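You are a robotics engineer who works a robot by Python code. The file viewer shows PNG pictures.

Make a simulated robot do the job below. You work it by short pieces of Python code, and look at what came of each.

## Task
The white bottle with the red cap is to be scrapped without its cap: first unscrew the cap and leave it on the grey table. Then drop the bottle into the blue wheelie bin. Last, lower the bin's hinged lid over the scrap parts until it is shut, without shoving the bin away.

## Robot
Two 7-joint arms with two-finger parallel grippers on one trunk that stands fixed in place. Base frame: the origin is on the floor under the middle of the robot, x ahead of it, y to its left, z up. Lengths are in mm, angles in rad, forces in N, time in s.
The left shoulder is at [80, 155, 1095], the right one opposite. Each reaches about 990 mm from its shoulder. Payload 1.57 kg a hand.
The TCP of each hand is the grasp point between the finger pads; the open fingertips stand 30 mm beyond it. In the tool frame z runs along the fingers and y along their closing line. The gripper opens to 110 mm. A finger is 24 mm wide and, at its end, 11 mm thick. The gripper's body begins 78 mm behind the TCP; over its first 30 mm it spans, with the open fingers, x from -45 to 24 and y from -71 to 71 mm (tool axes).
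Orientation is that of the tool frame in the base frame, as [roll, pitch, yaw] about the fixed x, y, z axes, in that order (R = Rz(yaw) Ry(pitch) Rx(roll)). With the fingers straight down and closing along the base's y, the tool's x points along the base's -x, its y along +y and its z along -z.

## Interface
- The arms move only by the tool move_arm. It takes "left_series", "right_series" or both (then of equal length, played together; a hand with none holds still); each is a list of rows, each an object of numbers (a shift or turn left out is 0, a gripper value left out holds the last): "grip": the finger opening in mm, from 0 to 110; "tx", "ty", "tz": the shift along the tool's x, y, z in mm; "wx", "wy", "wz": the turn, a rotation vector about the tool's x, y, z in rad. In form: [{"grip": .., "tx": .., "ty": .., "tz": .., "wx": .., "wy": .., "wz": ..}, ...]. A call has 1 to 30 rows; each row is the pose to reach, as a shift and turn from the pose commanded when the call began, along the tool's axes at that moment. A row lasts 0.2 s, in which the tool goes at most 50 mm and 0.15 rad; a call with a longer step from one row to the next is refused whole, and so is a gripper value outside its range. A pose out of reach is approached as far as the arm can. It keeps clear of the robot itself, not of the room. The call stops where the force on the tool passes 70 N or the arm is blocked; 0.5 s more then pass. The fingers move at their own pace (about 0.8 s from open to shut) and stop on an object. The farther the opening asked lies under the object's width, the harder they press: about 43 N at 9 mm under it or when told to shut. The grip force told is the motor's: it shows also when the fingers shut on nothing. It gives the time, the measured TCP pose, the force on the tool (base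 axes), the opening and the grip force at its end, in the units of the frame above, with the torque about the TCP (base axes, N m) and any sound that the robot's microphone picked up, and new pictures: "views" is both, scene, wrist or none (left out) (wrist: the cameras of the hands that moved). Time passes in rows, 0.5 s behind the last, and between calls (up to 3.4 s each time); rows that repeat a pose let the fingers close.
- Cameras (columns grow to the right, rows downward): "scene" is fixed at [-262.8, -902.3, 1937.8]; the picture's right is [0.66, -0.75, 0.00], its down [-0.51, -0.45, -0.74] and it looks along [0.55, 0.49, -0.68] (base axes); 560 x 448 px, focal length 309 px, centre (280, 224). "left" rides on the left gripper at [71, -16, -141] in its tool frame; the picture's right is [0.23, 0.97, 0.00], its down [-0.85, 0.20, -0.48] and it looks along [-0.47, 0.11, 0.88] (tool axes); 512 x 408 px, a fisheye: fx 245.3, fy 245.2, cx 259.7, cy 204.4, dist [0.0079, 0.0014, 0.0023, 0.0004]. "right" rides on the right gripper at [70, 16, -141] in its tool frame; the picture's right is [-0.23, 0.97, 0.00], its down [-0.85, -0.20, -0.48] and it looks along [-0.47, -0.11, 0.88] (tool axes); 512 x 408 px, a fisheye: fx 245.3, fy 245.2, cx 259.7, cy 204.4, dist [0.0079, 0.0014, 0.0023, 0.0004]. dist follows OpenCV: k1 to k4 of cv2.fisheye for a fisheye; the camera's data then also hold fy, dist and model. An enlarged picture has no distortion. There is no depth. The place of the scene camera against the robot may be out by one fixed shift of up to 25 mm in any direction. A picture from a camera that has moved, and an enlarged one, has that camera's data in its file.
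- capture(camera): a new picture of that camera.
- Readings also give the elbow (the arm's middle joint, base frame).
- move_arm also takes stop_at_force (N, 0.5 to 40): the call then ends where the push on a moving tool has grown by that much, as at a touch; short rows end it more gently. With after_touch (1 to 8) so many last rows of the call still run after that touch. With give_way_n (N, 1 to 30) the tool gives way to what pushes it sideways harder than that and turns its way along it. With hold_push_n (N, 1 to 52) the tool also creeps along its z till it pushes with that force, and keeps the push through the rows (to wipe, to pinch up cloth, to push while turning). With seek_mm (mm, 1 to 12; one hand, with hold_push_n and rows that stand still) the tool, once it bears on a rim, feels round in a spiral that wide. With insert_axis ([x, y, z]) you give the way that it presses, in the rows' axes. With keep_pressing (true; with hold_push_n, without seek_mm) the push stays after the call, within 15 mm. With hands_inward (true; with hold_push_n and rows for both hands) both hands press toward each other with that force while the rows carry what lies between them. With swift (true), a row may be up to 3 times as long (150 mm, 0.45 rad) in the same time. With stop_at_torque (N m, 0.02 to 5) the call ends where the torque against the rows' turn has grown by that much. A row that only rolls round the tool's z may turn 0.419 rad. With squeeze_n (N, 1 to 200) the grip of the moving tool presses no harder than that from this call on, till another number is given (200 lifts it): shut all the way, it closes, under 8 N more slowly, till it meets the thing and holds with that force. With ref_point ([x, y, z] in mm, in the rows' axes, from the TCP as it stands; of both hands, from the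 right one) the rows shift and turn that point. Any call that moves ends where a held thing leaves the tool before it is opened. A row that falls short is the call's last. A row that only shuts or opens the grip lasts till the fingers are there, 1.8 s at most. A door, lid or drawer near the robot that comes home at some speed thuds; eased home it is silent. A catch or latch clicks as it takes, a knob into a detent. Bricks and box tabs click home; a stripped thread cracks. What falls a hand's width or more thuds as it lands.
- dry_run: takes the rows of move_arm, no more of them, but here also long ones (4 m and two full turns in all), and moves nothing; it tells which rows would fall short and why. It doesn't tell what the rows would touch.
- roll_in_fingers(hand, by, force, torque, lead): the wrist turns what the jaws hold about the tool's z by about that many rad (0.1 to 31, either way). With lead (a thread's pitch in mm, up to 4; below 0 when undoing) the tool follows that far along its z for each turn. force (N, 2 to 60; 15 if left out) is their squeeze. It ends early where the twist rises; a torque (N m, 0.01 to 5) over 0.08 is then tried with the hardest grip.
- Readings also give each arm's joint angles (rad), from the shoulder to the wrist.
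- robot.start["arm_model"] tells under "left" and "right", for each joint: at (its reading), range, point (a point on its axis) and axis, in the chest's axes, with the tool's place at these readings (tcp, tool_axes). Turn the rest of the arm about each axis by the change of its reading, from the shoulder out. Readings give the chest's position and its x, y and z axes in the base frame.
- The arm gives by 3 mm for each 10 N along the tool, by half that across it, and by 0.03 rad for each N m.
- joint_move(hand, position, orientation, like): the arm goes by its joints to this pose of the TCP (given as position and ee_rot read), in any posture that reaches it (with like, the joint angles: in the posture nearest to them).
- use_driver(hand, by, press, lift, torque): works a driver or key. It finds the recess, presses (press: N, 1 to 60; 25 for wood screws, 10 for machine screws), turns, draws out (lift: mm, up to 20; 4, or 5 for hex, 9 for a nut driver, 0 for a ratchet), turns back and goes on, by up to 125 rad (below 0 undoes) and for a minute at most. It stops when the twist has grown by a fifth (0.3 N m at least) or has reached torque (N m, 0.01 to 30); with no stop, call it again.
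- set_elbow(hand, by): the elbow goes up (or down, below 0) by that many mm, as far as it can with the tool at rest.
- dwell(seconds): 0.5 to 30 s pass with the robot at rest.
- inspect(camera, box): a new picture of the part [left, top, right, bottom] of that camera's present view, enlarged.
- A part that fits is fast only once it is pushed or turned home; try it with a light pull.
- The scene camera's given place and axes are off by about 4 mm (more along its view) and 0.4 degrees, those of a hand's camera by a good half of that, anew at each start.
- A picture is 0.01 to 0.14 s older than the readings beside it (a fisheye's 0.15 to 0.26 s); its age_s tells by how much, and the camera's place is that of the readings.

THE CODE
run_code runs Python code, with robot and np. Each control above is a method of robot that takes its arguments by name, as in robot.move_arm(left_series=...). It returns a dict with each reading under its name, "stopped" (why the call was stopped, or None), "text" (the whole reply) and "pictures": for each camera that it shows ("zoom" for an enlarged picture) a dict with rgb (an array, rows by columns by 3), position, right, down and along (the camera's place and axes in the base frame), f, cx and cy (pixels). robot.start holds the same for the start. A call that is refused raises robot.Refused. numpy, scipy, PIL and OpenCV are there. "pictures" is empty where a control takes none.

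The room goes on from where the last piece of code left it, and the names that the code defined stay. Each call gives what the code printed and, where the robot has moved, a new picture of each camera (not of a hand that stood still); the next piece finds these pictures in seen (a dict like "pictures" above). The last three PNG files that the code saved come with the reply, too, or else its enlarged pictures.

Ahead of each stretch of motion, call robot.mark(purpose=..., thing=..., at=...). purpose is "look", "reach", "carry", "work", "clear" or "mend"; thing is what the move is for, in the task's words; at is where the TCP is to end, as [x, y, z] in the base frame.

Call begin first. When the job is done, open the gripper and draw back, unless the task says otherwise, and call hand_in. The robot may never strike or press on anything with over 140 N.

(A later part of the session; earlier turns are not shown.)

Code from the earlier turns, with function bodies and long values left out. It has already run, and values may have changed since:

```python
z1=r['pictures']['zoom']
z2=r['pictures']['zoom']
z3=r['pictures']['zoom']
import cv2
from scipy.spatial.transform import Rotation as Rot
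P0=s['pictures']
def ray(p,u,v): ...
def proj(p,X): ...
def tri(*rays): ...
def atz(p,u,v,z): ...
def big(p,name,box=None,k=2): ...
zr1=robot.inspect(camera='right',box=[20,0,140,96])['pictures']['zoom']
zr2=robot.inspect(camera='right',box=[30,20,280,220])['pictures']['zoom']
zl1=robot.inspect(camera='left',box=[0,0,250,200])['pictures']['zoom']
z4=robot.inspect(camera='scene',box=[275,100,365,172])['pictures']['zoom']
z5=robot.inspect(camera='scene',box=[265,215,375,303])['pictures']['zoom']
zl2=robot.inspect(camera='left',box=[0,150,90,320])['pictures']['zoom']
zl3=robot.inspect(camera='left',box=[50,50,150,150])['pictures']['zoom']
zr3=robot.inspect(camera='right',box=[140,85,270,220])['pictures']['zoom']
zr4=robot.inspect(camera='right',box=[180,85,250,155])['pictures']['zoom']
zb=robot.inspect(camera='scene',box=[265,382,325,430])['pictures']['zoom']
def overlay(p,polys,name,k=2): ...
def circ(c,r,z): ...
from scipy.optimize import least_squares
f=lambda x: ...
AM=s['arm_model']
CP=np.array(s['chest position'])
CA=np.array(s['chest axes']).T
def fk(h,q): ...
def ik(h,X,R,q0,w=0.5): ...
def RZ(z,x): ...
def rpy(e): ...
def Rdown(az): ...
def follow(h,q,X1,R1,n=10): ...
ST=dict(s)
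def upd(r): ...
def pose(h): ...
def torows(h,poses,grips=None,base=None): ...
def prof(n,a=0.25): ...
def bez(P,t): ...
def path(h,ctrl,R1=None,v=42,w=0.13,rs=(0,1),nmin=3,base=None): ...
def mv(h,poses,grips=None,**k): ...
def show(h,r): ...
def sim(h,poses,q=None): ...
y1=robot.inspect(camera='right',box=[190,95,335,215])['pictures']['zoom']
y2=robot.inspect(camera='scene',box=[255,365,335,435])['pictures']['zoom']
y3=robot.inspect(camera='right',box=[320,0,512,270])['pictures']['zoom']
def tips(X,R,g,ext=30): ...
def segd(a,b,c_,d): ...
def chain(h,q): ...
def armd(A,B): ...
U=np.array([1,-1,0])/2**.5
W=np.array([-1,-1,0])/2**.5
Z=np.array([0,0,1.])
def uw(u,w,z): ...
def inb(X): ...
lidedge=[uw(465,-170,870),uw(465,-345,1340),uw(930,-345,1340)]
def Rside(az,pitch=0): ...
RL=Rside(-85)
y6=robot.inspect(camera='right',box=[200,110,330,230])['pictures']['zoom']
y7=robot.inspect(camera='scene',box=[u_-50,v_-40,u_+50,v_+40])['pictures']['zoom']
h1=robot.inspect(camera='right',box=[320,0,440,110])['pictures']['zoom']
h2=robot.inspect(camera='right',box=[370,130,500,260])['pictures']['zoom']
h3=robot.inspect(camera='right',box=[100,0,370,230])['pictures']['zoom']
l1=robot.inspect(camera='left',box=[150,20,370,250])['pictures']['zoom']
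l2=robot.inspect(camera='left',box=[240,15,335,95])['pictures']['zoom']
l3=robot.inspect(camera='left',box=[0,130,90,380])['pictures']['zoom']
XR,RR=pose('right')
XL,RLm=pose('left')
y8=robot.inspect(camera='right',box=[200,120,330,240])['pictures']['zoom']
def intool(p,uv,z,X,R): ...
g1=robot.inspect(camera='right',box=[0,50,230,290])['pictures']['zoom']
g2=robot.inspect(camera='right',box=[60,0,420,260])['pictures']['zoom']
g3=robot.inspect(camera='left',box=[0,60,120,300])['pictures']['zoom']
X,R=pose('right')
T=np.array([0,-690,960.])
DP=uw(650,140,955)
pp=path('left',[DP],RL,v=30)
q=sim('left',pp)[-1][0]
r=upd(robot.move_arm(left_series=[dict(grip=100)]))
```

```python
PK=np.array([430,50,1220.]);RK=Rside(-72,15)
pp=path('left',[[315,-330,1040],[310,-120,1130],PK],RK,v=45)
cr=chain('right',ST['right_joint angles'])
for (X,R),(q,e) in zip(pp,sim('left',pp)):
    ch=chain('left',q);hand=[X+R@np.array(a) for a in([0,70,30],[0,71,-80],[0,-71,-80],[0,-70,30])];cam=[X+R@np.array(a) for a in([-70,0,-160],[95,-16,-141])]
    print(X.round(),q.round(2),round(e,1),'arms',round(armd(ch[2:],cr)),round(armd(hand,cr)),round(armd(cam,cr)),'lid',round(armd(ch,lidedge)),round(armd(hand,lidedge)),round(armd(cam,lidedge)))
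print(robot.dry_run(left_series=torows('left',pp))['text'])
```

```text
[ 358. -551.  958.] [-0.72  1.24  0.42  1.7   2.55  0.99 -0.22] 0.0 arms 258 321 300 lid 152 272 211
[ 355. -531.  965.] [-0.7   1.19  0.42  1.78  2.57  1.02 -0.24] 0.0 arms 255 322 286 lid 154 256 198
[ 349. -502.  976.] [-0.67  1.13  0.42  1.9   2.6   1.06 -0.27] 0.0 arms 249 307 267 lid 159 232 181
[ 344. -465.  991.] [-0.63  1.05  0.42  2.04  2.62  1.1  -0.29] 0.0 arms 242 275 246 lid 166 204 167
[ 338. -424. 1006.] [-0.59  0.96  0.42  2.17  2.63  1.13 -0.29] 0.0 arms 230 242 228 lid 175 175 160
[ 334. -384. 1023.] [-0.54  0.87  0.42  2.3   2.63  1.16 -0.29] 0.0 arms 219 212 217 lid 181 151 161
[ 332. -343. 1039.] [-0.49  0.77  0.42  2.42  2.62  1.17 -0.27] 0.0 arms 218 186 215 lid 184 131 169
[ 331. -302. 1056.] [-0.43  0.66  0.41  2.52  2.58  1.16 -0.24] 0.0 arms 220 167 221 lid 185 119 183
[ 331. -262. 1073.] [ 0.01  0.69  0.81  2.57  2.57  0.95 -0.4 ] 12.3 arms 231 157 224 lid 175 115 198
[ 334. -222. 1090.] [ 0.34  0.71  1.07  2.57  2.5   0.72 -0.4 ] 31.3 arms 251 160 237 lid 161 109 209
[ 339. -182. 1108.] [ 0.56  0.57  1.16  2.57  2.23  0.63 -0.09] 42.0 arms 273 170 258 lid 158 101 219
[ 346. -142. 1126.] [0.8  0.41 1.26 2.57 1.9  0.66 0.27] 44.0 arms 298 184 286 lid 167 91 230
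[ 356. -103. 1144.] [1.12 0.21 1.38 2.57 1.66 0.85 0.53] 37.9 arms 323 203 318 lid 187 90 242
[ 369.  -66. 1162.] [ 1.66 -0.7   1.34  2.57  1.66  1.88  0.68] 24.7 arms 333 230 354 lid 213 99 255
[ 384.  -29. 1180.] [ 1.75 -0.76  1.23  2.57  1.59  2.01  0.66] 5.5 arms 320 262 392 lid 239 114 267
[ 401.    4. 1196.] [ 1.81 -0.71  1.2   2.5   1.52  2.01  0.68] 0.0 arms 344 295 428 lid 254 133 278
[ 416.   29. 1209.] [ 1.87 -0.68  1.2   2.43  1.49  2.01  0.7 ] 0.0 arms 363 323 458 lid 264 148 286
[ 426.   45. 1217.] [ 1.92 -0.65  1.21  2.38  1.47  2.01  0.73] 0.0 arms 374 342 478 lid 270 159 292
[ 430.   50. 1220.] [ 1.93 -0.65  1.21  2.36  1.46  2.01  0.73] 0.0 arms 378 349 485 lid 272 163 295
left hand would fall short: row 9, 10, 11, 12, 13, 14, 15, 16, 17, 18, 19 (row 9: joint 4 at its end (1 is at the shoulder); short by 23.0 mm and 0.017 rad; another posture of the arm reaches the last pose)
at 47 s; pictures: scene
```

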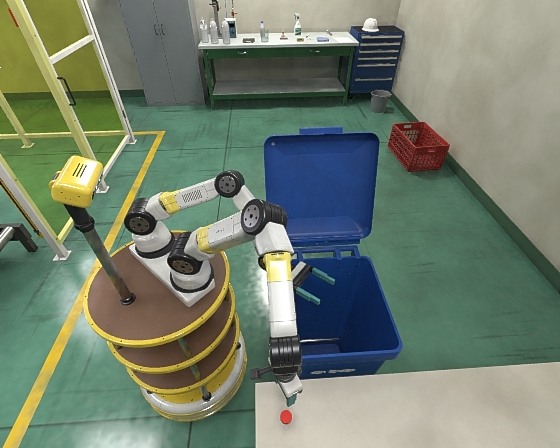

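```python
import time
def jik(h,X,R,q,it=4):
    m=AM[h]
    for _ in range(it):
        Rr=np.eye(3);t=np.zeros(3);ps=[];ax=[]
        for i in range(7):
            p=np.array(m['point'][i]);a=np.array(m['axis'][i]);ps.append(Rr@p+t);ax.append(Rr@a)
            Ri=cv2.Rodrigues(a*(q[i]-m['at'][i]))[0];t=t+Rr@(p-Ri@p);Rr=Rr@Ri
        x=Rr@np.array(m['tcp'])+t;Rt=Rr@np.array(m['tool_axes']).T
        ax=np.array(ax);J=np.r_[np.cross(ax,x-np.array(ps)).T,300*ax.T]
        e=np.r_[CA.T@(X-CP)-x,300*cv2.Rodrigues(CA.T@R@Rt.T)[0].ravel()]
        q=q+J.T@np.linalg.solve(J@J.T+25*np.eye(6),e)
    return q,np.linalg.norm(e)
def margin(h,q):
    rg=np.array(AM[h]['range']);return min((q-rg[:,0]).min(),(rg[:,1]-q).min())
def camL(X,R):
    p=dict(P0['left']);p.update(position=X+R@[71,-16,-141],right=R@[.23,.97,0],down=R@[-.85,.2,-.48],along=R@[-.47,.11,.88]);return p
TAB=uw(630,-362,1360);HG=uw(500,-185,850)
rng=np.random.default_rng(0);res=[];t0=time.time()
while time.time()-t0<25:
    PKc=np.array([rng.uniform(330,480),rng.uniform(-20,120),rng.uniform(1080,1330)]);az=rng.uniform(-110,-60);pi_=rng.uniform(10,60);ro=rng.uniform(-1.6,1.6)
    Rk=Rside(az,pi_)@Rot.from_rotvec([0,0,ro]).as_matrix()
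    cm=camL(PKc,Rk);a=proj(cm,TAB);b=proj(cm,HG)
    if not(all(np.hypot(*(v-[260,204]))<265 and v[1]<215 for v in(a,b))):continue
    pp=path('left',[[315,-330,1020],[315,-130,1100],PKc],Rk,v=45)
    q=np.array(ST['left_joint angles']);mg=9;cl=1e3;dq=0
    for X,R in pp:
        q2,e=jik('left',X,R,q);dq=max(dq,abs(q2-q).max());q=q2;mg=min(mg,margin('left',q))
        if mg<0.03:break
        hand=[X+R@np.array(a_) for a_ in([0,70,30],[0,71,-80],[0,-71,-80],[0,-70,30])];cl=min(cl,armd(hand,lidedge))
    if mg>0.03:res.append((round(mg,2),round(dq,2),round(cl),PKc.round(),round(az),round(pi_),round(ro,2),a.round(),b.round(),q.round(2)))
res.sort(key=lambda x:-x[0])
for x in res[:15]:print(x)
```

```text
(np.float64(0.2), np.float64(0.22), 108, array([ 430.,  116., 1326.]), -110, 60, 0.81, array([  4., 204.]), array([209., 133.]), array([ 0.  ,  0.02, -0.01,  1.5 ,  0.34,  1.8 ,  0.46]))
(np.float64(0.19), np.float64(0.24), 85, array([ 473.,   46., 1287.]), -104, 54, 0.76, array([ -2., 172.]), array([244., 138.]), array([-0.03,  0.1 ,  0.05,  1.57,  0.45,  1.58,  0.64]))
(np.float64(0.19), np.float64(0.27), 70, array([ 450.,  -14., 1322.]), -101, 56, 0.59, array([  5., 173.]), array([247., 152.]), array([-0.08,  0.06,  0.19,  1.54,  0.43,  1.54,  1.05]))
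(np.float64(0.18), np.float64(0.24), 96, array([ 470.,   70., 1302.]), -92, 60, 1.07, array([ 19., 183.]), array([247., 108.]), array([-0.05,  0.02,  0.02,  1.59,  0.37,  1.52,  0.53]))
(np.float64(0.18), np.float64(0.23), 106, array([ 449.,   65., 1249.]), -95, 57, 1.09, array([ -4., 214.]), array([239., 123.]), array([-0.06, -0.01, -0.02,  1.79,  0.43,  1.41,  0.36]))
(np.float64(0.18), np.float64(0.23), 78, array([ 459.,   12., 1325.]), -105, 49, 0.63, array([ 19., 179.]), array([251., 171.]), array([-0.04,  0.1 ,  0.1 ,  1.52,  0.55,  1.64,  0.83]))
(np.float64(0.18), np.float64(0.25), 78, array([ 473.,   31., 1322.]), -101, 56, 0.71, array([ 17., 161.]), array([251., 138.]), array([-0.04,  0.09,  0.1 ,  1.48,  0.43,  1.61,  0.83]))
(np.float64(0.18), np.float64(0.23), 81, array([ 472.,   38., 1310.]), -108, 49, 0.56, array([  8., 149.]), array([243., 160.]), array([0.  , 0.14, 0.08, 1.5 , 0.53, 1.68, 0.8 ]))
(np.float64(0.17), np.float64(0.22), 109, array([ 426.,   78., 1328.]), -107, 52, 0.79, array([ 19., 204.]), array([233., 158.]), array([-0.  ,  0.01,  0.  ,  1.56,  0.48,  1.75,  0.54]))
(np.float64(0.17), np.float64(0.2), 96, array([ 477.,   85., 1277.]), -107, 43, 0.83, array([ 18., 177.]), array([253., 163.]), array([ 0.06,  0.17, -0.05,  1.57,  0.6 ,  1.71,  0.35]))
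(np.float64(0.16), np.float64(0.19), 90, array([ 470.,   45., 1231.]), -109, 30, 0.82, array([  7., 187.]), array([270., 204.]), array([ 0.05,  0.23, -0.06,  1.75,  0.77,  1.65,  0.2 ]))
(np.float64(0.16), np.float64(0.28), 81, array([ 433.,  -17., 1271.]), -90, 55, 0.87, array([ -4., 195.]), array([260., 145.]), array([-0.1 , -0.06,  0.15,  1.82,  0.46,  1.29,  0.84]))
(np.float64(0.16), np.float64(0.21), 101, array([ 439.,   72., 1301.]), -109, 47, 0.62, array([ -0., 166.]), array([230., 166.]), array([0.05, 0.07, 0.01, 1.61, 0.55, 1.72, 0.62]))
(np.float64(0.16), np.float64(0.23), 96, array([ 480.,  109., 1317.]), -100, 56, 0.87, array([ 21., 147.]), array([241., 117.]), array([ 0.04,  0.1 , -0.01,  1.46,  0.43,  1.7 ,  0.53]))
(np.float64(0.15), np.float64(0.21), 104, array([ 459.,  110., 1240.]), -97, 51, 1.03, array([ -1., 180.]), array([240., 125.]), array([ 0.04,  0.04, -0.1 ,  1.76,  0.5 ,  1.51,  0.2 ]))
at 47 s; pictures: none, as the robot has not moved
```

```python
PK=np.array([430,70,1300.]);RK=Rside(-107,47)@Rot.from_rotvec([0,0,0.8]).as_matrix()
pp=path('left',[[315,-330,1020],[315,-130,1100],PK],RK,v=45)
mn=np.full(6,1e3)
for (X,R),(q,e) in zip(pp,sim('left',pp)):
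    ch=chain('left',q);hand=[X+R@np.array(a) for a in([0,70,30],[0,71,-80],[0,-71,-80],[0,-70,30])];cam=[X+R@np.array(a) for a in([-70,0,-160],[95,-16,-141])]
    mn=np.minimum(mn,[armd(ch[2:],cr),armd(hand,cr),armd(cam,cr),armd(ch,lidedge),armd(hand,lidedge),armd(cam,lidedge)])
t=robot.dry_run(left_series=torows('left',pp))['text'];print(mn,t)
if 'every row' in t and mn.min()>80:
    robot.mark(purpose='clear',thing='white bottle',at=PK.tolist())
    r=mv('left',pp)
    m1=robot.inspect(camera='left',box=[0,80,300,300])['pictures']['zoom'];big(m1,'a.png')
```

```text
[249.23949945 191.90111565 218.3236125  139.60598733 106.52630357
 111.79400606] every row is in reach
stopped None t 51.2 {'position': [431.7, 68.5, 1301.9], 'ee_rot': [-2.556, -0.496, -2.82], 'contact_force': [0.4, -0.7, -0.5], 'moment': [-0.05, -0.03, -0.05], 'gripper_width': 99.7, 'grip_force': 0.0, 'joint angles': [0.012, 0.028, -0.016, 1.649, 0.552, 1.696, 0.468], 'elbow': [129.2, 217.5, 1480.4]} {"left joints allow a turn about the tool's z of": [3.491, -2.443]}
at 51 s; pictures: scene, left, a.png
```

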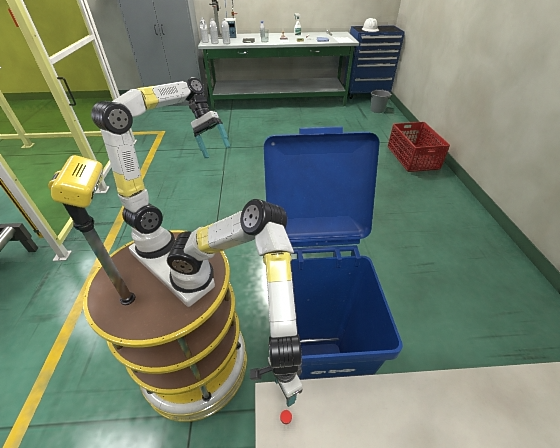

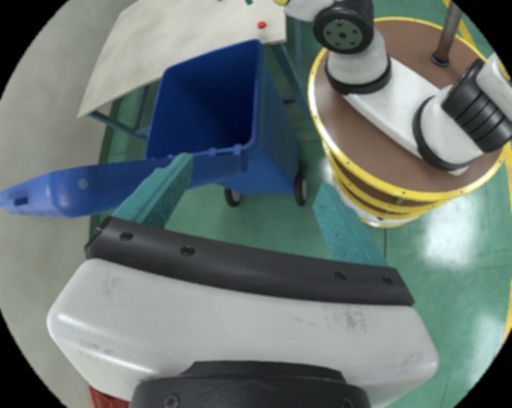

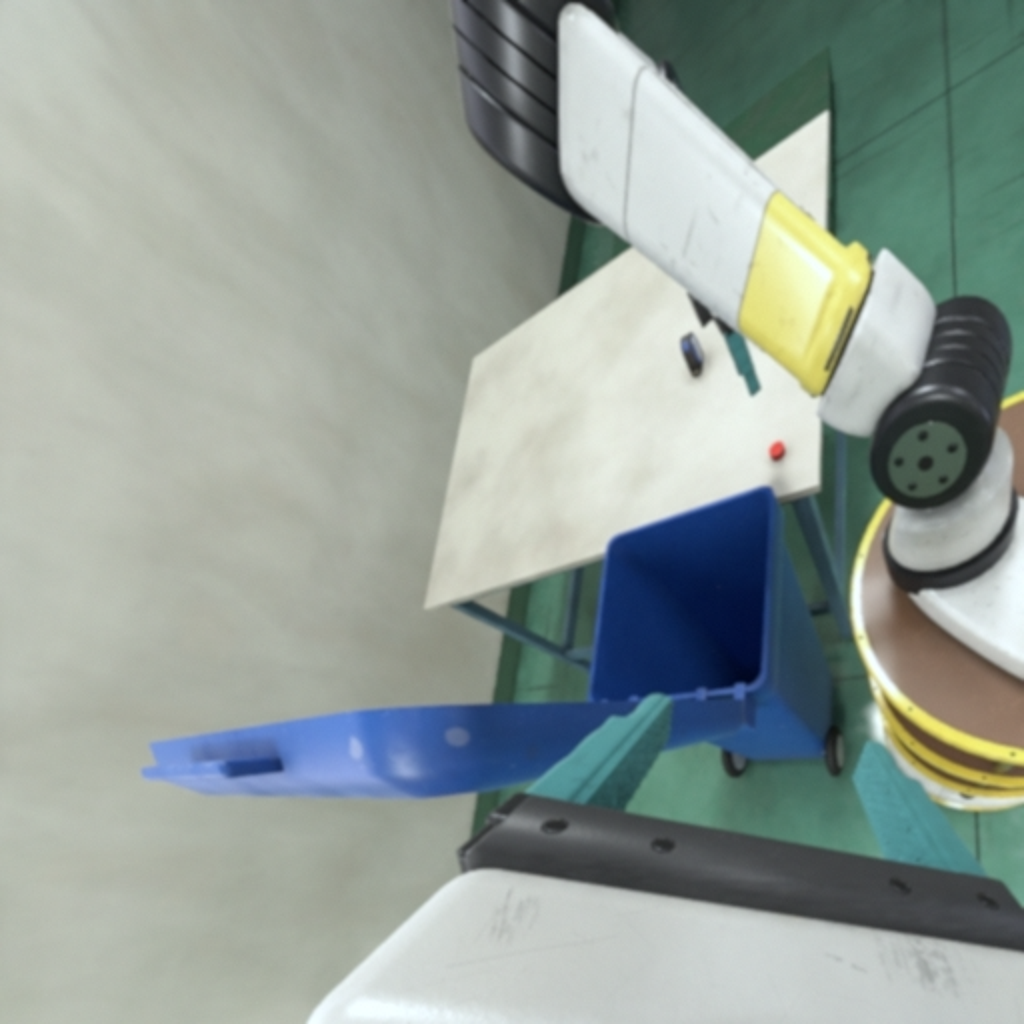

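```python
P5=dict(seen)
m2=robot.inspect(camera='left',box=[0,170,75,235])['pictures']['zoom'];big(m2,'a.png')
m3=robot.inspect(camera='left',box=[180,125,270,205])['pictures']['zoom'];big(m3,'b.png')
m4=robot.inspect(camera='scene',box=[240,120,400,270])['pictures']['zoom'];big(m4,'c.png')
print(inb(m2['position']))
```

```text
[ 200.3 -382.9 1445.5]
at 51 s; pictures: a.png, b.png, c.png
```

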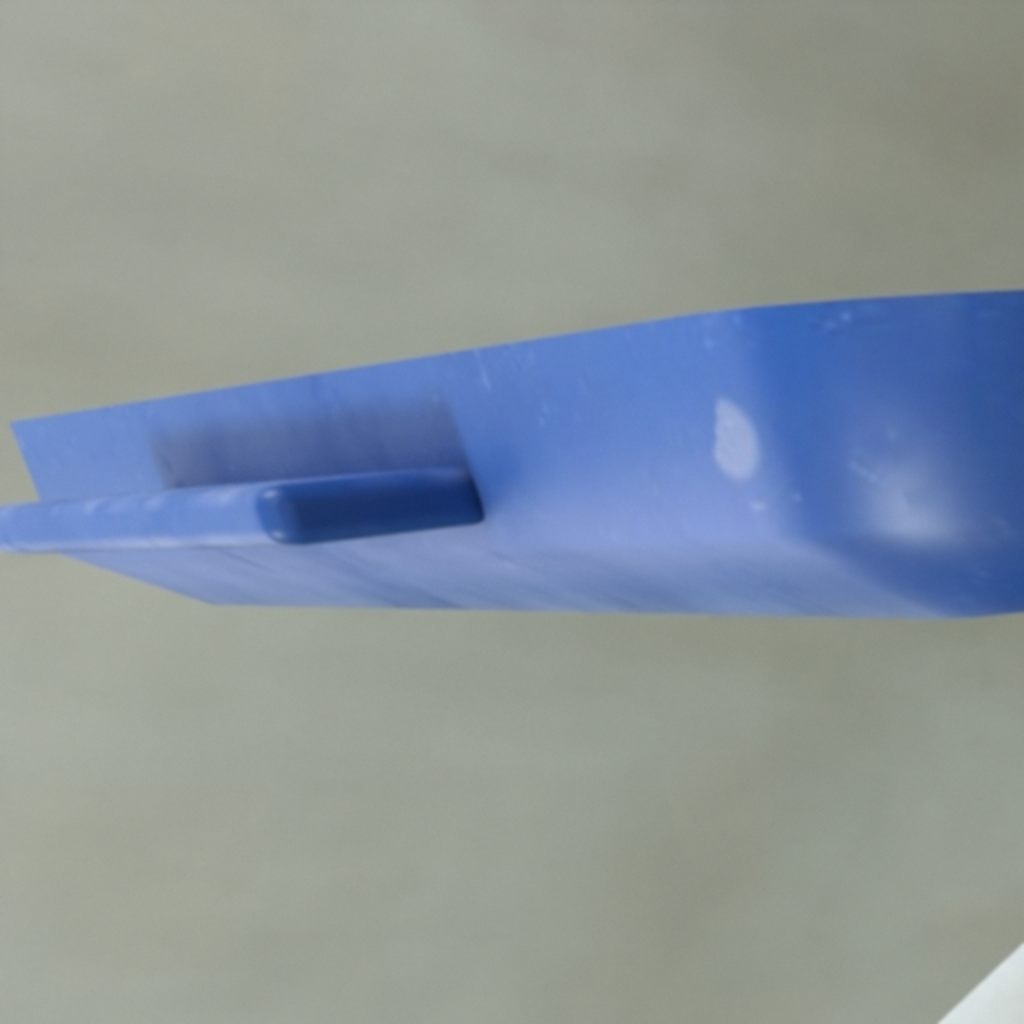

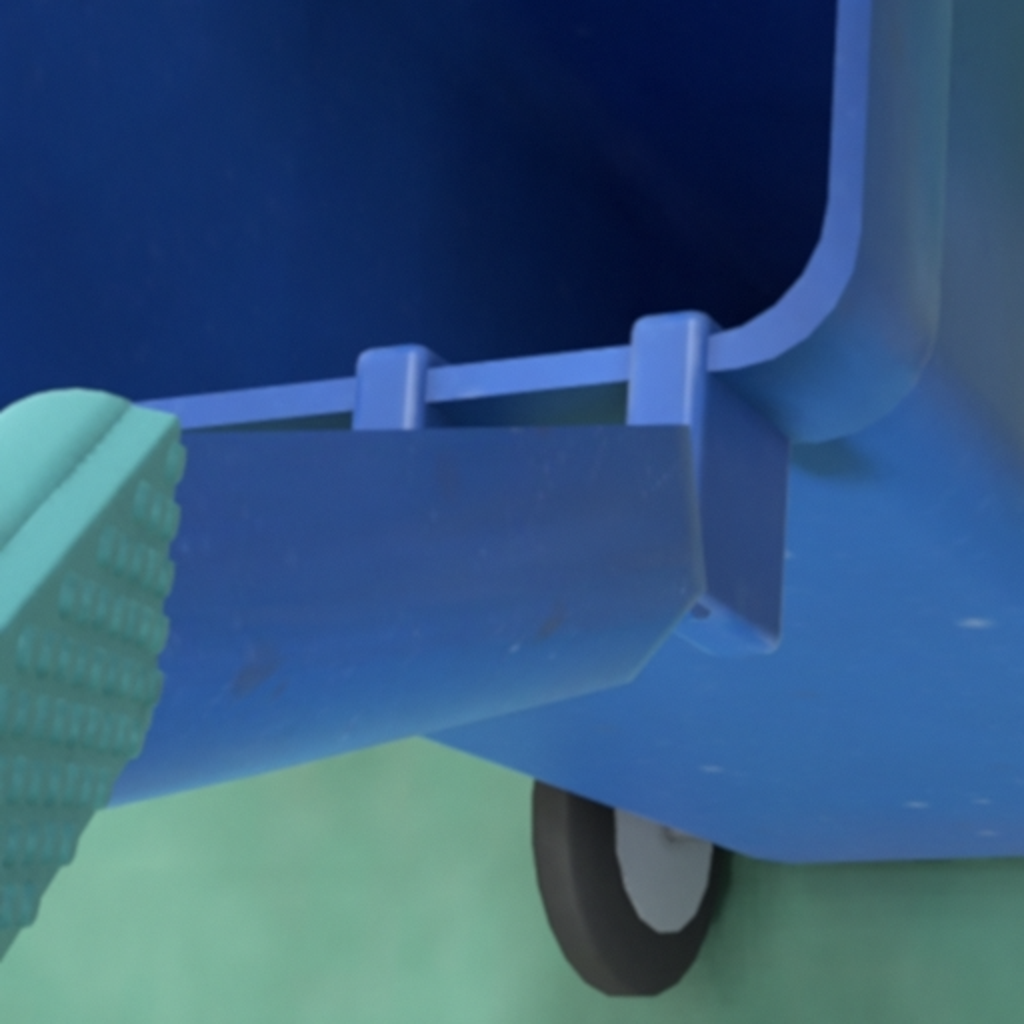

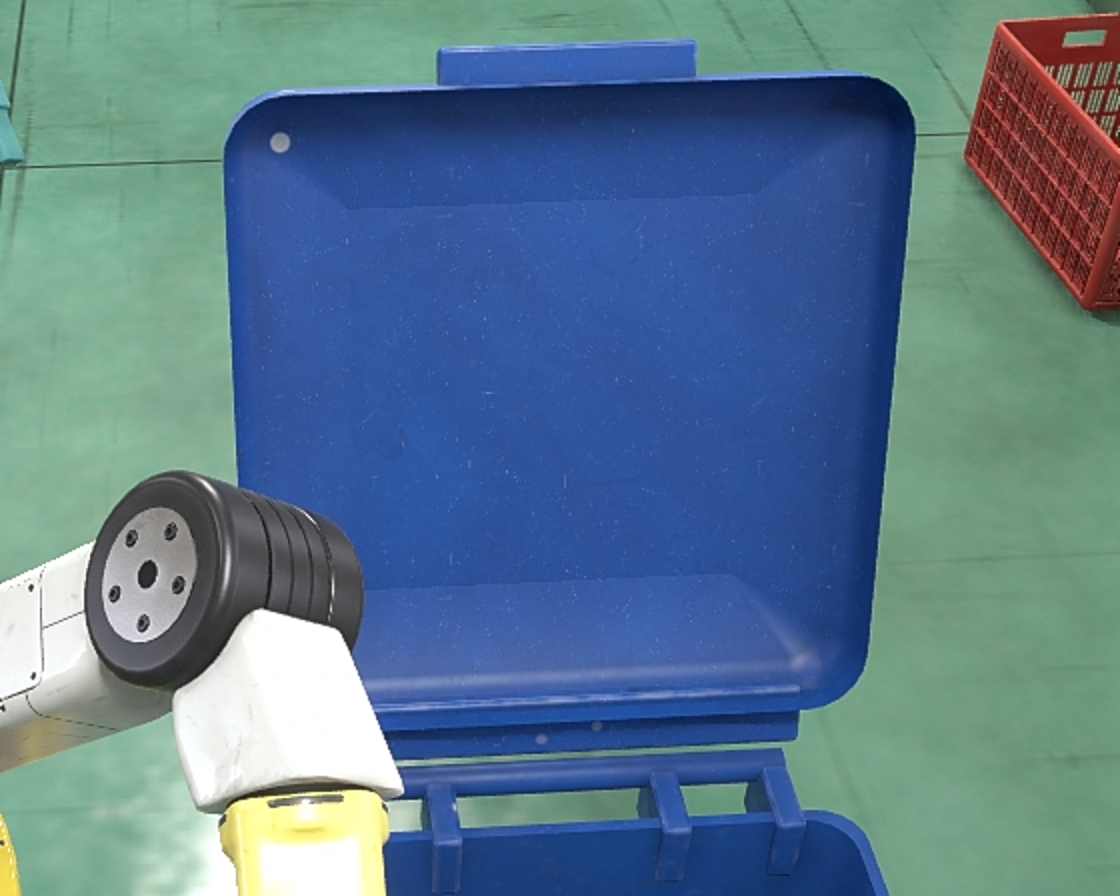

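```python
CAM={'scene':[z1,z2,z3,z4,z5,y2,y7,m4,zb],'right':[zr1,zr2,zr3,zr4,y1,y3,y6,y8,h1,h2,h3,g1,g2],'left':[zl1,zl2,zl3,l1,l2,l3,g3,m1,m2,m3]}
def which(p):
    for k,v in CAM.items():
        if any(p is a for a in v):return k
H=lambda p,u,v:(p,u/2,v/2)
F={'tabN':[(z4,153,175),H(m2,256,487)],'tabF':[(z4,423,167),H(m1,143,769)],
'b1':[(z5,85,235),(zr4,193,158),(zl3,329,208),H(h1,191,652),H(m3,670,318),H(g1,697,795)],
'b2':[(z5,183,231),(zr4,103,353),(zl3,270,268),H(h1,257,905),H(m3,390,351),H(g1,650,748)],
'b3':[(z5,379,223),(zr3,145,387),H(h2,131,436),H(g1,525,626),H(g3,262,870),H(l3,431,221)],
'b4':[(z5,477,219),(zr3,110,463),H(h2,170,583),H(g1,445,550),H(g3,287,797),H(l3,428,172)],
'tc':[(z1,27,84),(zr1,355,273),(y3,107.5,253),(h3,100,313),(g2,454.5,269),H(m1,819,492)],
'rodN':[(z5,60,123),(zr4,400,265),H(h1,597,325),H(g1,655,865)],
'rodF':[(z5,486,103),H(h2,472,598),H(g1,320,597),H(l3,252,105),H(g3,15,727)],
'spot':[(z5,264,146),H(h2,319,167),H(l3,217,297),H(g1,547,743)],
'plF':[(z5,482,146),H(h2,355,572),H(g3,108,776),H(l3,307,151),H(g1,377,583)],
'plN':[(z5,60,167),H(h1,429,437),H(g1,672,838)],
'pan':[(z5,430,5),H(h2,835,511),H(g1,270,703)]}
X1=np.array([18.9,-718.7,1023.5]);R1=rpy([-3.14,-0.005,2.095]);X8=np.array([334.9,-481.4,1134.5]);R8=rpy([3.137,0.002,2.089])
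KN=[(H(y1,179,697),X1+R1@[11.5,-36,30]),(H(y1,786,562),X1+R1@[11.5,36,30]),((y8,107,247),X8+R8@[11.5,-24.6,30]),((y8,347,193),X8+R8@[11.5,24.6,30]),
(H(l1,248,674),XL+RLm@[11.5,-56,30]),(H(l1,753,785),XL+RLm@[11.5,56,30]),(H(y2,548,492),X1+R1@[0,-45,30]),(H(y7,547,391),XR+RR@[0,-29,30]),
((z2,127,147),np.array([495.1,-219.6,1310.4])),(H(l2,440,662),XR+RR@[0,0,30])]
def corr(p,b):
    A=np.c_[p['right'],p['down'],p['along']];B=A@cv2.Rodrigues(np.array(b[3:6])/1000)[0]
    q=dict(p);q.update(position=p['position']+A@b[:3],right=B[:,0],down=B[:,1],along=B[:,2]);return q
names=list(F);x0=np.r_[np.zeros(18),np.concatenate([tri(*[ray(*o) for o in F[n]])[0] for n in names])]
ci={'scene':0,'right':6,'left':12}
def res_(x):
    out=[x[0:3]/10,x[3:6]/6,x[6:9]/2.5,x[9:12]/4,x[12:15]/2.5,x[15:18]/4]
    def e(o,X):
        k=ci[which(o[0])];O,d=ray(corr(o[0],x[k:k+6]),o[1],o[2]);L=np.linalg.norm(X-O);return np.cross(X-O,d)/(0.7+0.002*L)
    for i,n in enumerate(names):
        X=x[18+3*i:21+3*i]
        out+=[e(o,X) for o in F[n]]
        if n=='tc':out.append([(X[2]-761)/1.5])
    out+=[e(o,X) for o,X in KN]
    return np.concatenate(out)
o=least_squares(res_,x0,loss='soft_l1');xb=o.x
print(xb[:18].reshape(3,6).round(1),np.sqrt(np.mean(o.fun**2)),abs(o.fun).max())
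FP={n:xb[18+3*i:21+3*i] for i,n in enumerate(names)}
for n in names:print(n,inb(FP[n]))
def C(p,cam=None):
    k=ci[cam or which(p)];return corr(p,xb[k:k+6])
```

```text
[[ 3.   4.9  3.  -1.1  0.3  3.2]
 [ 0.8 -1.9 -0.9 -2.9 -6.7  0.9]
 [ 3.8 -0.9 -2.4  1.2 -0.2 -0.6]] 0.5911882067310087 3.31583188404952
tabN [ 609.4 -356.2 1365.5]
tabF [ 788.3 -357.7 1363.9]
b1 [ 521.1 -103.   837. ]
b2 [ 610.  -103.   837.8]
b3 [ 790.4 -102.4  836.3]
b4 [ 880.6 -103.1  836. ]
tc [391.9 389.9 757.5]
rodN [ 502.1 -194.7  894.6]
rodF [ 899.5 -191.6  896.5]
spot [ 692.2 -174.9  869.8]
plF [ 898.4 -173.   857. ]
plN [ 503.  -178.4  849.1]
pan [ 847.7 -254.3  966.7]
at 51 s; pictures: none, as the robot has not moved
```

```python
def sdf(a,b,ha,hb,r):
    q=np.array([abs(a)-ha+r,abs(b)-hb+r]);return np.linalg.norm(np.maximum(q,0))+min(q.max(),0)-r
def lidax(th): return np.cos(th)*W+np.sin(th)*Z,-np.sin(th)*W+np.cos(th)*Z
def fitres(obs,cen,th,ha,hb,rr):
    e1,n=lidax(th);out=[]
    for p,u,v in obs:
        def g(u,v):
            O,d=ray(C(p),u,v);X=O+d*((cen-O)@n)/(d@n)-cen;return sdf(X@U,X@e1,ha,hb,rr),X
        s0,X=g(u,v);gr=np.hypot(g(u+.05,v)[0]-s0,g(u,v+.05)[0]-s0)/.05
        O,d=ray(C(p),u,v);px=np.linalg.norm(ray(C(p),u+.7,v+.7)[1]-d)*np.linalg.norm(X+cen-O)
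        out.append(s0/gr*px)
    return out
rim=[H(h3,500,516),H(h3,800,341),H(h3,340,648),H(h3,400,868),H(h3,300,758),H(h3,277,708),H(h3,870,307),H(h3,948,480),H(h3,995,660),
H(g1,568,185),H(g1,410,461),H(g1,396,495),H(g1,850,160),H(g1,960,410),H(g1,930,681),(z3,300,357),(z3,115,200),(z3,440,195),(z3,484,322),(z5,280,221),(z5,27,300),
H(m3,866,100),H(m3,540,389),H(m3,825,315),H(y3,730,315),H(y3,800,888),H(y3,378,750),(zl3,300,82)]
o=least_squares(lambda x:fitres(rim,uw(*x[:3]),0,*x[3:]),[700,112,835,238,238,45],loss='soft_l1');xr=o.x;print('rim',o.x.round(1),o.fun.round(1))
lid=[H(m4,228,300),H(m4,236,450),H(m4,224,150),H(m4,902,300),H(m4,874,600),H(m4,915,135),H(m4,400,92),H(m4,780,78),H(m4,243,108),H(m4,899,89),H(m4,600,720),H(m4,845,697),(z5,200,137),(z5,24,128),(z5,12,50),
H(h1,510,560),H(h1,555,920),H(h1,540,170),H(h1,665,5),H(h2,372,400),H(h2,420,665),H(h2,760,832),H(h2,1000,920),H(g1,100,540),H(g1,290,551),H(g1,550,757),H(g2,20,468),H(g3,103,700),H(l3,304,92),(zr4,393,146),(zr4,250,360),(zr3,470,212),
H(m2,400,360),H(m2,900,296),H(m3,500,427),(zl3,200,358),(zl3,20,487)]
o=least_squares(lambda x:fitres(lid[:-5],uw(*x[:3]),x[3],*x[4:]),[700,-250,1120,1.88,245,245,50],loss='soft_l1',x_scale=[1,1,1,.003,1,1,1]);xl=o.x;print('lid',o.x.round(3),np.degrees(o.x[3]),o.fun.round(1))
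def rr(cen,th,ha,hb,r):
    e1,n=lidax(th);pts=[]
    for k,(sa,sb) in enumerate(((1,1),(-1,1),(-1,-1),(1,-1))):
        for a in np.linspace(0,np.pi/2,8)+k*np.pi/2:pts.append(cen+U*(sa*(ha-r)+r*np.cos(a))+e1*(sb*(hb-r)+r*np.sin(a)))
    return pts+pts[:1]
def atu(p,u_,v_,uu):
    O,d=ray(C(p),u_,v_);return O+d*(uu-O@U)/(d@U)
for uv in((256,487),(277,545),(465,467),(484,520),(435,356)):print(inb(atu(m2,uv[0]/2,uv[1]/2,610)))
pl=[rr(uw(*xl[:3]),*xl[3:]),rr(uw(*xr[:3]),0,*xr[3:])]
overlay(C(m1),pl,'a.png');overlay(C(m2),pl[:1],'b.png')
```

```text
rim [701.5 116.1 833.  237.6 233.6  37. ] [11.1 -0.6 -0.  -5.3 -0.6  0.1  0.5 -0.   1.4 -0.4 -1.3  0.1 -1.8  0.4
  1.3  1.4  1.8  2.4 -0.4 -2.5 -0.8 -1.5 -0.1 -0.9 -0.3  1.8  1.6 -2.3]
lid [ 701.158 -246.979 1124.489    1.931  241.002  238.996   44.227] 110.61414975749564 [ 1.  -0.   0.1 -0.4 -0.1 -2.1 -1.1  0.1  2.2 -0.   0.2  0.5  1.6  1.1
 -1.3 -0.9  0.5 -0.8  0.4  0.4  0.5  1.6  1.3  0.7 -0.8 -0.4  1.4 -1.6
 -0.6 -1.6  0.1 -0.3]
[ 610.  -356.2 1365.5]
[ 610.  -366.3 1361.7]
[ 610.  -347.9 1343.2]
[ 610.  -358.  1339.4]
[ 610.  -327.  1350.1]
at 51 s; pictures: a.png, b.png
```

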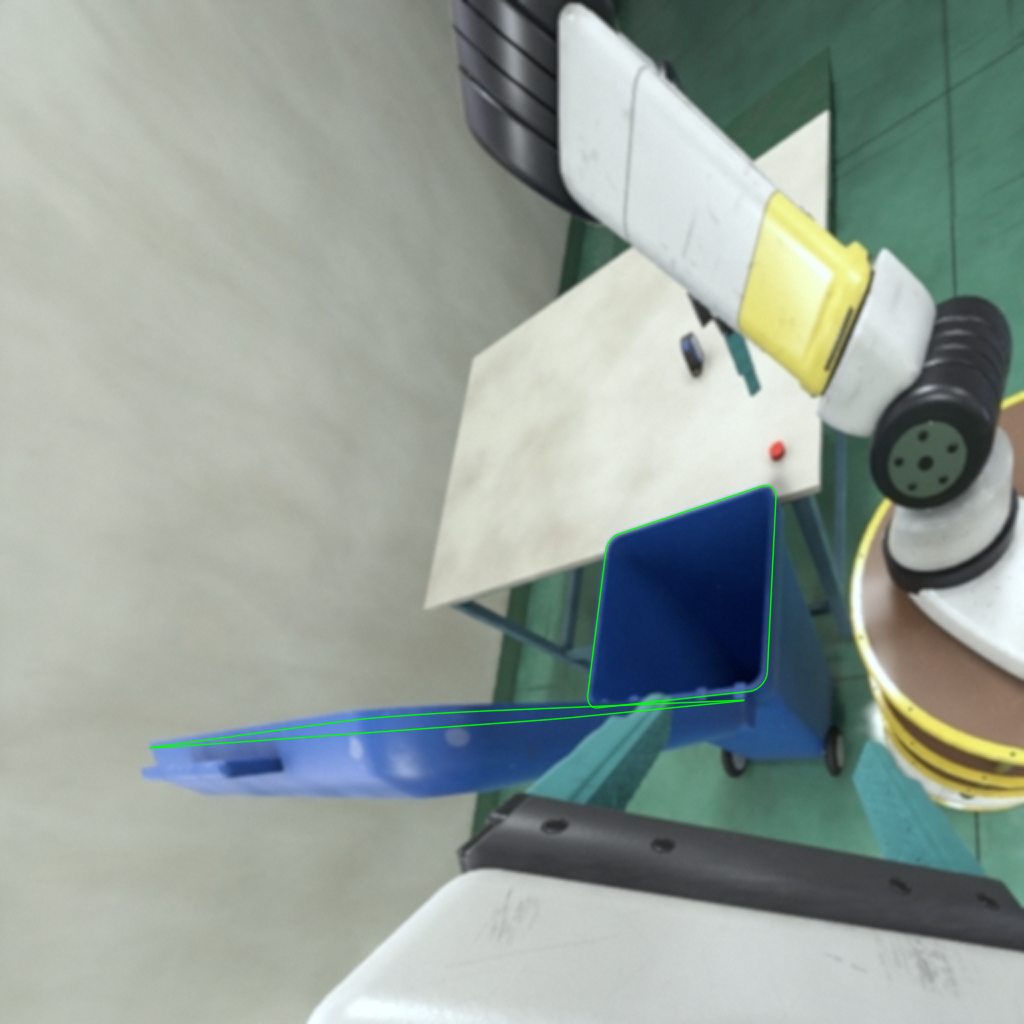

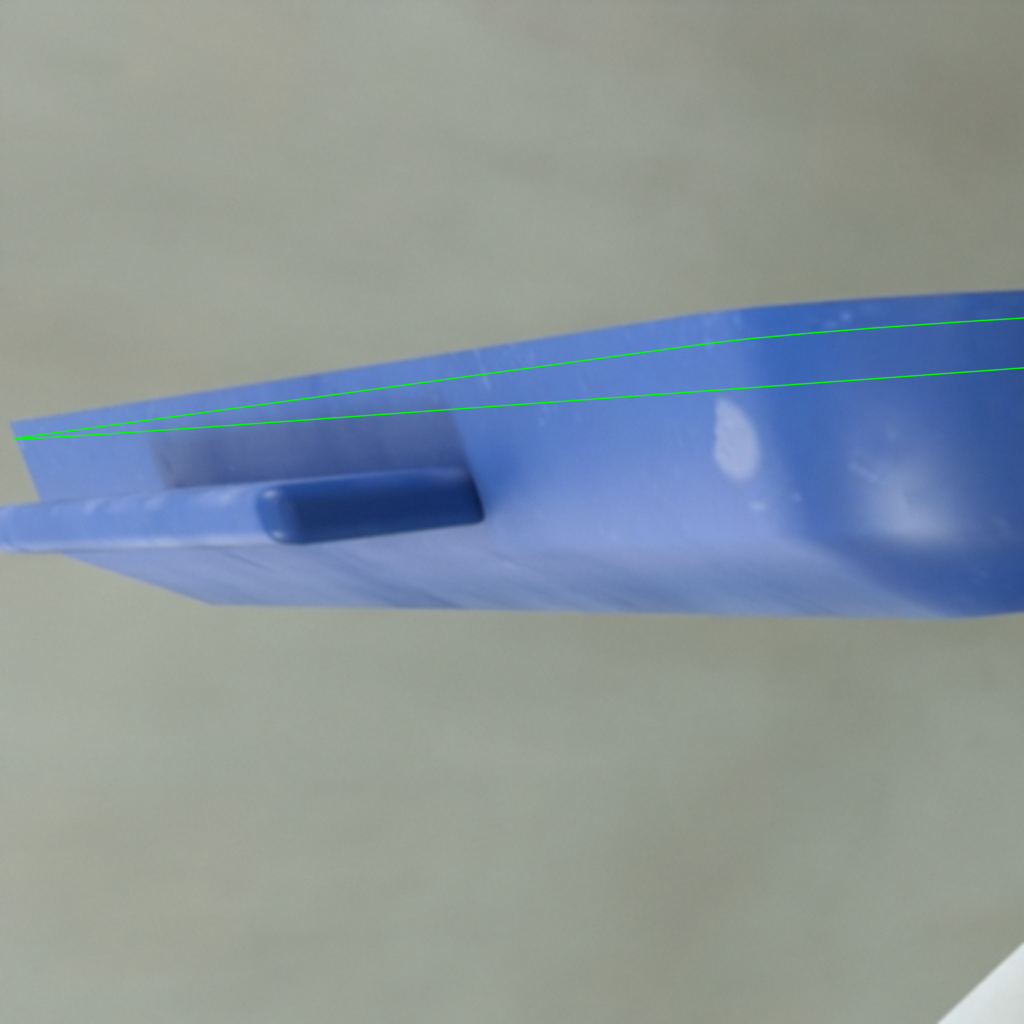

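```python
HW,HZ=-173.,843.
def lidpose(th,beta,phi=50,a=543.3,b=-1.2,ut=660,back=0,sgn=1):
    e1,n=lidax(np.radians(th));eh,nh=lidax(np.radians(th+beta));ph=np.radians(phi)
    z=np.cos(ph)*U-np.sin(ph)*eh;x=sgn*(-np.sin(ph)*U-np.cos(ph)*eh)
    T=uw(ut,HW,HZ)+a*e1+b*n
    return T-(30+back)*z,RZ(z,x)
bet=lambda th:np.interp(th,[0,110],[15,-8])
PG=lidpose(110,-8,back=55)
MID=(uw(560,130,1270),Rdown(140)@Rot.from_rotvec([0,-0.2,0]).as_matrix())
print(inb(PG[0]),PG[1].round(2),MID[1].round(2))
pa=path('right',[uw(520,380,1120),MID[0]],MID[1],v=45)
pb=path('right',[uw(580,-30,1380),uw(595,-200,1450),PG[0]],PG[1],v=45,base=MID)
arc=[lidpose(t,bet(t)) for t in np.linspace(110,0,23)]
allp=pa+pb+arc+[lidpose(0,15,back=40)]
cl_=chain('left',ST['left_joint angles'])+[pose('left')[0]]
for (X,R),(q,e) in list(zip(allp,sim('right',allp)))[::2]:
    ch=chain('right',q);print(inb(X).round(),q.round(2),round(e,1),round(margin('right',q),2),'elbow',inb(ch[2]).round(),'wrist',inb(ch[4]).round(),round(armd(ch[2:],cl_)))
print(robot.dry_run(right_series=torows('right',pa[3::4]+[MID]+pb[3::4]+[PG]+arc[::2]+allp[-1:]))['text'])
```

```text
[ 605.4 -371.2 1417.6] [[-0.64  0.69  0.34]
 [ 0.45  0.69 -0.57]
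 [-0.63 -0.21 -0.75]] [[-0.75  0.64  0.15]
 [ 0.63  0.77 -0.13]
 [-0.2   0.   -0.98]]
[490. 481. 967.] [ 0.96  0.68 -1.13  1.69  0.77  1.09 -1.95] 0.0 0.87 elbow [ 446.  165. 1350.] wrist [ 488.  483. 1210.] 554
[ 500.  443. 1017.] [ 0.79  0.57 -1.24  1.74  0.71  1.13 -1.82] 0.0 0.82 elbow [ 423.  127. 1385.] wrist [ 492.  446. 1260.] 515
[ 513.  387. 1078.] [ 0.48  0.45 -1.45  1.79  0.62  1.18 -1.63] 0.0 0.77 elbow [ 383.   77. 1423.] wrist [ 497.  391. 1320.] 465
[ 526.  325. 1134.] [ 0.09  0.45 -1.78  1.82  0.61  1.27 -1.47] 0.0 0.73 elbow [ 355.   19. 1439.] wrist [ 502.  330. 1375.] 409
[ 538.  259. 1185.] [-0.17  0.56 -2.05  1.81  0.68  1.42 -1.36] 0.0 0.52 elbow [ 343.  -45. 1433.] wrist [ 505.  265. 1425.] 346
[ 550.  191. 1232.] [-0.34  0.67 -2.21  1.77  0.74  1.56 -1.22] 0.0 0.35 elbow [ 328.  -99. 1420.] wrist [ 509.  196. 1471.] 290
[ 559.  138. 1265.] [-0.42  0.74 -2.29  1.72  0.78  1.66 -1.08] 0.0 0.27 elbow [ 315. -132. 1409.] wrist [ 512.  142. 1504.] 253
[ 561.  122. 1275.] [-0.45  0.76 -2.31  1.7   0.8   1.69 -1.05] 0.0 0.25 elbow [ 311. -141. 1406.] wrist [ 511.  126. 1513.] 243
[ 567.   69. 1309.] [-0.53  0.83 -2.39  1.64  0.85  1.75 -0.95] 0.0 0.18 elbow [ 292. -169. 1395.] wrist [ 503.   68. 1544.] 210
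[ 576.   -6. 1352.] [-0.62  0.91 -2.45  1.53  0.93  1.81 -0.77] 0.0 0.12 elbow [ 270. -198. 1380.] wrist [ 492.  -16. 1580.] 175
[ 584.  -86. 1387.] [-0.67  0.97 -2.48  1.37  1.    1.85 -0.58] 0.0 0.09 elbow [ 256. -218. 1366.] wrist [ 482. -103. 1607.] 150
[ 591. -170. 1412.] [-0.68  1.01 -2.48  1.18  1.08  1.87 -0.36] 0.0 0.09 elbow [ 250. -231. 1355.] wrist [ 472. -194. 1623.] 134
[ 598. -257. 1425.] [-0.67  1.04 -2.45  0.94  1.15  1.87 -0.12] 0.0 0.11 elbow [ 255. -237. 1346.] wrist [ 462. -287. 1624.] 125
[ 603. -337. 1423.] [-0.61  1.03 -2.41  0.62  1.21  1.87  0.15] 0.0 0.13 elbow [ 275. -231. 1344.] wrist [ 453. -374. 1610.] 126
[ 605. -371. 1418.] [-0.53  0.99 -2.37  0.38  1.25  1.89  0.33] 0.0 0.12 elbow [ 298. -215. 1352.] wrist [ 449. -410. 1600.] 143
[ 641. -316. 1391.] [-0.63  1.13 -2.41  0.91  1.24  1.73  0.03] 0.0 0.16 elbow [ 267. -258. 1314.] wrist [ 484. -342. 1575.] 93
[ 641. -219. 1407.] [-0.68  1.08 -2.44  1.22  1.25  1.67 -0.19] 0.0 0.12 elbow [ 251. -248. 1335.] wrist [ 484. -220. 1594.] 111
[ 641. -121. 1407.] [-0.68  0.98 -2.46  1.44  1.27  1.64 -0.38] 0.0 0.11 elbow [ 250. -222. 1364.] wrist [ 484.  -96. 1591.] 146
[ 641.  -25. 1390.] [-0.65  0.85 -2.44  1.6   1.29  1.62 -0.56] 0.0 0.12 elbow [ 262. -182. 1396.] wrist [ 484.   25. 1569.] 196
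[ 641.   67. 1356.] [-0.57  0.68 -2.38  1.72  1.29  1.59 -0.73] 0.0 0.19 elbow [ 278. -124. 1428.] wrist [ 484.  141. 1526.] 263
[ 641.  152. 1307.] [-0.43  0.47 -2.22  1.78  1.27  1.53 -0.87] 0.0 0.35 elbow [ 290.  -42. 1457.] wrist [ 484.  249. 1466.] 350
[ 641.  227. 1244.] [-0.36  0.06 -1.93  1.8   1.05  1.26 -0.9 ] 0.0 0.64 elbow [ 246.  105. 1478.] wrist [ 484.  345. 1388.] 460
[ 641.  290. 1169.] [-0.63 -0.36 -2.06  1.77  0.81  1.06 -0.85] 0.0 0.51 elbow [ 215.  250. 1433.] wrist [ 484.  426. 1295.] 549
[ 641.  339. 1085.] [-0.75 -0.64 -2.18  1.69  0.72  1.05 -0.88] 0.0 0.39 elbow [ 220.  339. 1362.] wrist [ 484.  492. 1191.] 614
[641. 373. 993.] [-0.83 -0.9  -2.28  1.56  0.66  1.09 -0.91] 0.0 0.29 elbow [ 233.  398. 1275.] wrist [ 484.  539. 1077.] 655
[641. 390. 897.] [-0.9  -1.16 -2.35  1.39  0.62  1.17 -0.93] 0.0 0.21 elbow [ 249.  430. 1177.] wrist [484. 566. 957.] 673
[615. 422. 856.] [-0.91 -1.28 -2.4   1.22  0.59  1.3  -0.91] 0.0 0.17 elbow [ 244.  439. 1127.] wrist [459. 602. 904.] 671
every row is in reach
at 51 s; pictures: scene
```

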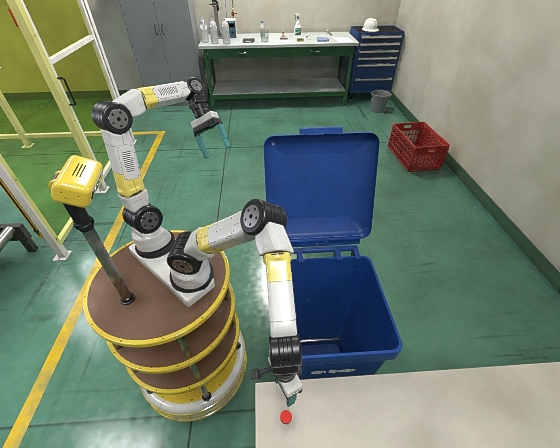

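```python
PHI=46;AT=529.6+6+12*np.cos(np.radians(PHI))
LP=lambda th,beta=None,**k:lidpose(th,bet(th) if beta is None else beta,**{**dict(phi=PHI,a=AT,ut=658),**k})
PG=LP(110,back=52)
MID=(uw(555,120,1265),Rdown(140)@Rot.from_rotvec([0,-0.15,0]).as_matrix())
pb=path('right',[uw(575,-30,1370),uw(590,-200,1440),PG[0]],PG[1],v=45,base=MID)
arc=[LP(t) for t in np.linspace(110,0,23)]
allp=pb+arc+[LP(0,back=40)]
qn=np.array(ST['right_joint angles'])
for j3 in(-0.5,0,0.4):
    qm,e=ik('right',*MID,np.array([0.95+j3,0.1,j3,1.5,0,1.6,0]),w=1)
    print('MID',qm.round(2),e,[inb(fk('right',qn+(qm-qn)*t)[0]).round().tolist() for t in(.2,.4,.6,.8)])
    sm=sim('right',allp,qm)
    for i in(len(pb)//2,len(pb)-1,len(pb),len(pb)+6,len(pb)+12,len(pb)+18,-2,-1):
        q,e=sm[i];ch=chain('right',q);print('  ',inb(allp[i][0]).round(),q.round(2),round(e,1),round(margin('right',q),2),'elbow',inb(ch[2]).round(),round(armd(ch[2:],cl_)))
```

```text
MID [ 0.39 -0.22 -0.36  1.71 -0.19  1.38 -0.05] 0.0031674753531188227 [[549.0, 394.0, 1003.0], [583.0, 305.0, 1059.0], [593.0, 226.0, 1124.0], [582.0, 164.0, 1193.0]]
   [ 583. -132. 1393.] [ 0.14 -0.02  0.17  1.34 -0.56  1.52  0.65] 0.0 0.48 elbow [ 232.   74. 1483.] 394
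   [ 601. -370. 1412.] [-0.3   0.56  0.22  0.7  -1.07  1.72  0.87] 0.0 0.28 elbow [ 306. -126. 1417.] 253
   [ 637. -362. 1376.] [-0.21  0.53  0.22  0.84 -1.03  1.6   0.93] 0.0 0.41 elbow [ 320. -108. 1420.] 263
   [ 637.  -73. 1400.] [ 0.12 -0.22 -0.1   1.6  -0.46  0.98  0.69] 0.0 0.96 elbow [ 175.  131. 1482.] 437
   [ 637.  190. 1276.] [-0.26 -0.65 -1.02  1.87 -0.11  0.73  0.08] 0.0 0.7 elbow [ 119.  299. 1400.] 546
   [ 637.  357. 1039.] [-0.55 -1.28 -1.55  1.7  -0.19  0.82 -0.23] 0.0 0.19 elbow [ 128.  439. 1171.] 635
   [637. 392. 847.] [-0.76 -1.47 -2.02  1.36  0.24  1.03 -0.72] 0.0 0.0 elbow [ 191.  446. 1072.] 648
   [609. 420. 855.] [-0.72 -1.45 -2.03  1.32  0.23  1.11 -0.72] 0.0 0.01 elbow [ 175.  448. 1078.] 645
MID [ 0.9  -0.2   0.03  1.71 -0.07  1.36 -0.17] 0.002814541230001647 [[541.0, 404.0, 990.0], [577.0, 322.0, 1045.0], [590.0, 247.0, 1114.0], [582.0, 179.0, 1189.0]]
   [ 583. -132. 1393.] [ 0.63 -0.02  0.65  1.34 -0.55  1.52  0.64] 0.0 0.49 elbow [ 229.   72. 1484.] 394
   [ 601. -370. 1412.] [-0.14  0.6   0.63  0.7  -1.33  1.82  0.91] 0.0 0.19 elbow [ 330. -122. 1408.] 259
   [ 637. -362. 1376.] [-0.03  0.58  0.64  0.84 -1.28  1.71  0.98] 0.0 0.3 elbow [ 350. -100. 1408.] 272
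   [ 637.  -73. 1400.] [ 0.52 -0.22  0.2   1.6  -0.31  0.94  0.58] 0.0 0.96 elbow [ 160.  104. 1486.] 408
   [ 637.  190. 1276.] [ 0.02 -0.42 -1.01  1.87  0.41  0.77 -0.36] 0.0 0.7 elbow [ 128.  217. 1452.] 484
   [ 637.  357. 1039.] [-0.58 -1.03 -1.82  1.7   0.29  0.83 -0.62] 0.0 0.44 elbow [ 154.  415. 1253.] 635
   [637. 392. 847.] [-0.76 -1.47 -2.02  1.36  0.24  1.03 -0.72] 0.0 0.0 elbow [ 191.  446. 1072.] 648
   [609. 420. 855.] [-0.72 -1.45 -2.03  1.32  0.23  1.11 -0.72] 0.0 0.01 elbow [ 175.  448. 1078.] 645
MID [ 1.3  -0.22  0.34  1.71  0.02  1.36 -0.26] 0.0035752329625216807 [[535.0, 412.0, 984.0], [571.0, 337.0, 1042.0], [586.0, 264.0, 1118.0], [580.0, 192.0, 1196.0]]
   [ 583. -132. 1393.] [ 1.18 -0.04  1.16  1.34 -0.51  1.5   0.62] 0.0 0.5 elbow [ 223.   65. 1485.] 394
   [ 601. -370. 1412.] [-0.06  0.64  0.89  0.7  -1.52  1.89  0.93] 0.0 0.11 elbow [ 346. -122. 1398.] 260
   [ 637. -362. 1376.] [ 0.07  0.63  0.92  0.84 -1.47  1.8   0.99] 0.0 0.21 elbow [ 370.  -99. 1396.] 276
   [ 637.  -73. 1400.] [ 0.82 -0.25  0.41  1.6  -0.19  0.92  0.48] 0.0 0.96 elbow [ 150.   81. 1488.] 384
   [ 637.  190. 1276.] [ 0.54 -0.22 -0.73  1.87  0.8   0.93 -0.67] 0.0 0.7 elbow [ 161.  137. 1480.] 435
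   [ 637.  357. 1039.] [ 1.25  0.69 -0.76  1.71  1.52  1.76 -1.31] 0.0 0.25 elbow [ 426.  228. 1335.] 607
   [637. 392. 847.] [ 1.49  1.19 -0.54  1.36  1.67  1.89 -1.29] 0.0 0.12 elbow [ 449.  323. 1149.] 700
   [609. 420. 855.] [ 1.55  1.2  -0.56  1.32  1.64  1.94 -1.29] 0.0 0.07 elbow [ 433.  340. 1146.] 700
at 51 s; pictures: none, as the robot has not moved
```

```python
robot.mark(purpose='reach',thing="bin's hinged lid",at=MID[0].round().tolist())
r=upd(robot.joint_move(hand='right',position=MID[0].round(1).tolist(),orientation=Rot.from_matrix(MID[1]).as_euler('xyz').round(4).tolist(),like=qm.round(3).tolist()));show('right',r)
pc=robot.capture(camera='right')['pictures']['right']
u_,v_=proj(pc,uw(700,100,50));print(u_,v_)
n1=robot.inspect(camera='right',box=[max(0,u_-70),max(0,v_-60),u_+70,v_+60])['pictures']['zoom']
```

```text
stopped None t 54.8 {'position': [308.3, -477.5, 1265.2], 'ee_rot': [3.139, 0.151, 2.443], 'contact_force': [-1.0, -0.7, 0.5], 'moment': [0.03, -0.02, -0.02], 'gripper_width': 60.6, 'grip_force': 0.1, 'joint angles': [1.314, -0.222, 0.344, 1.709, 0.031, 1.365, -0.279], 'elbow': [80.7, -164.6, 1490.0]} {}
258.8729738260255 87.98887470759776
at 55 s; pictures: scene, right, 085_zoom.png
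```

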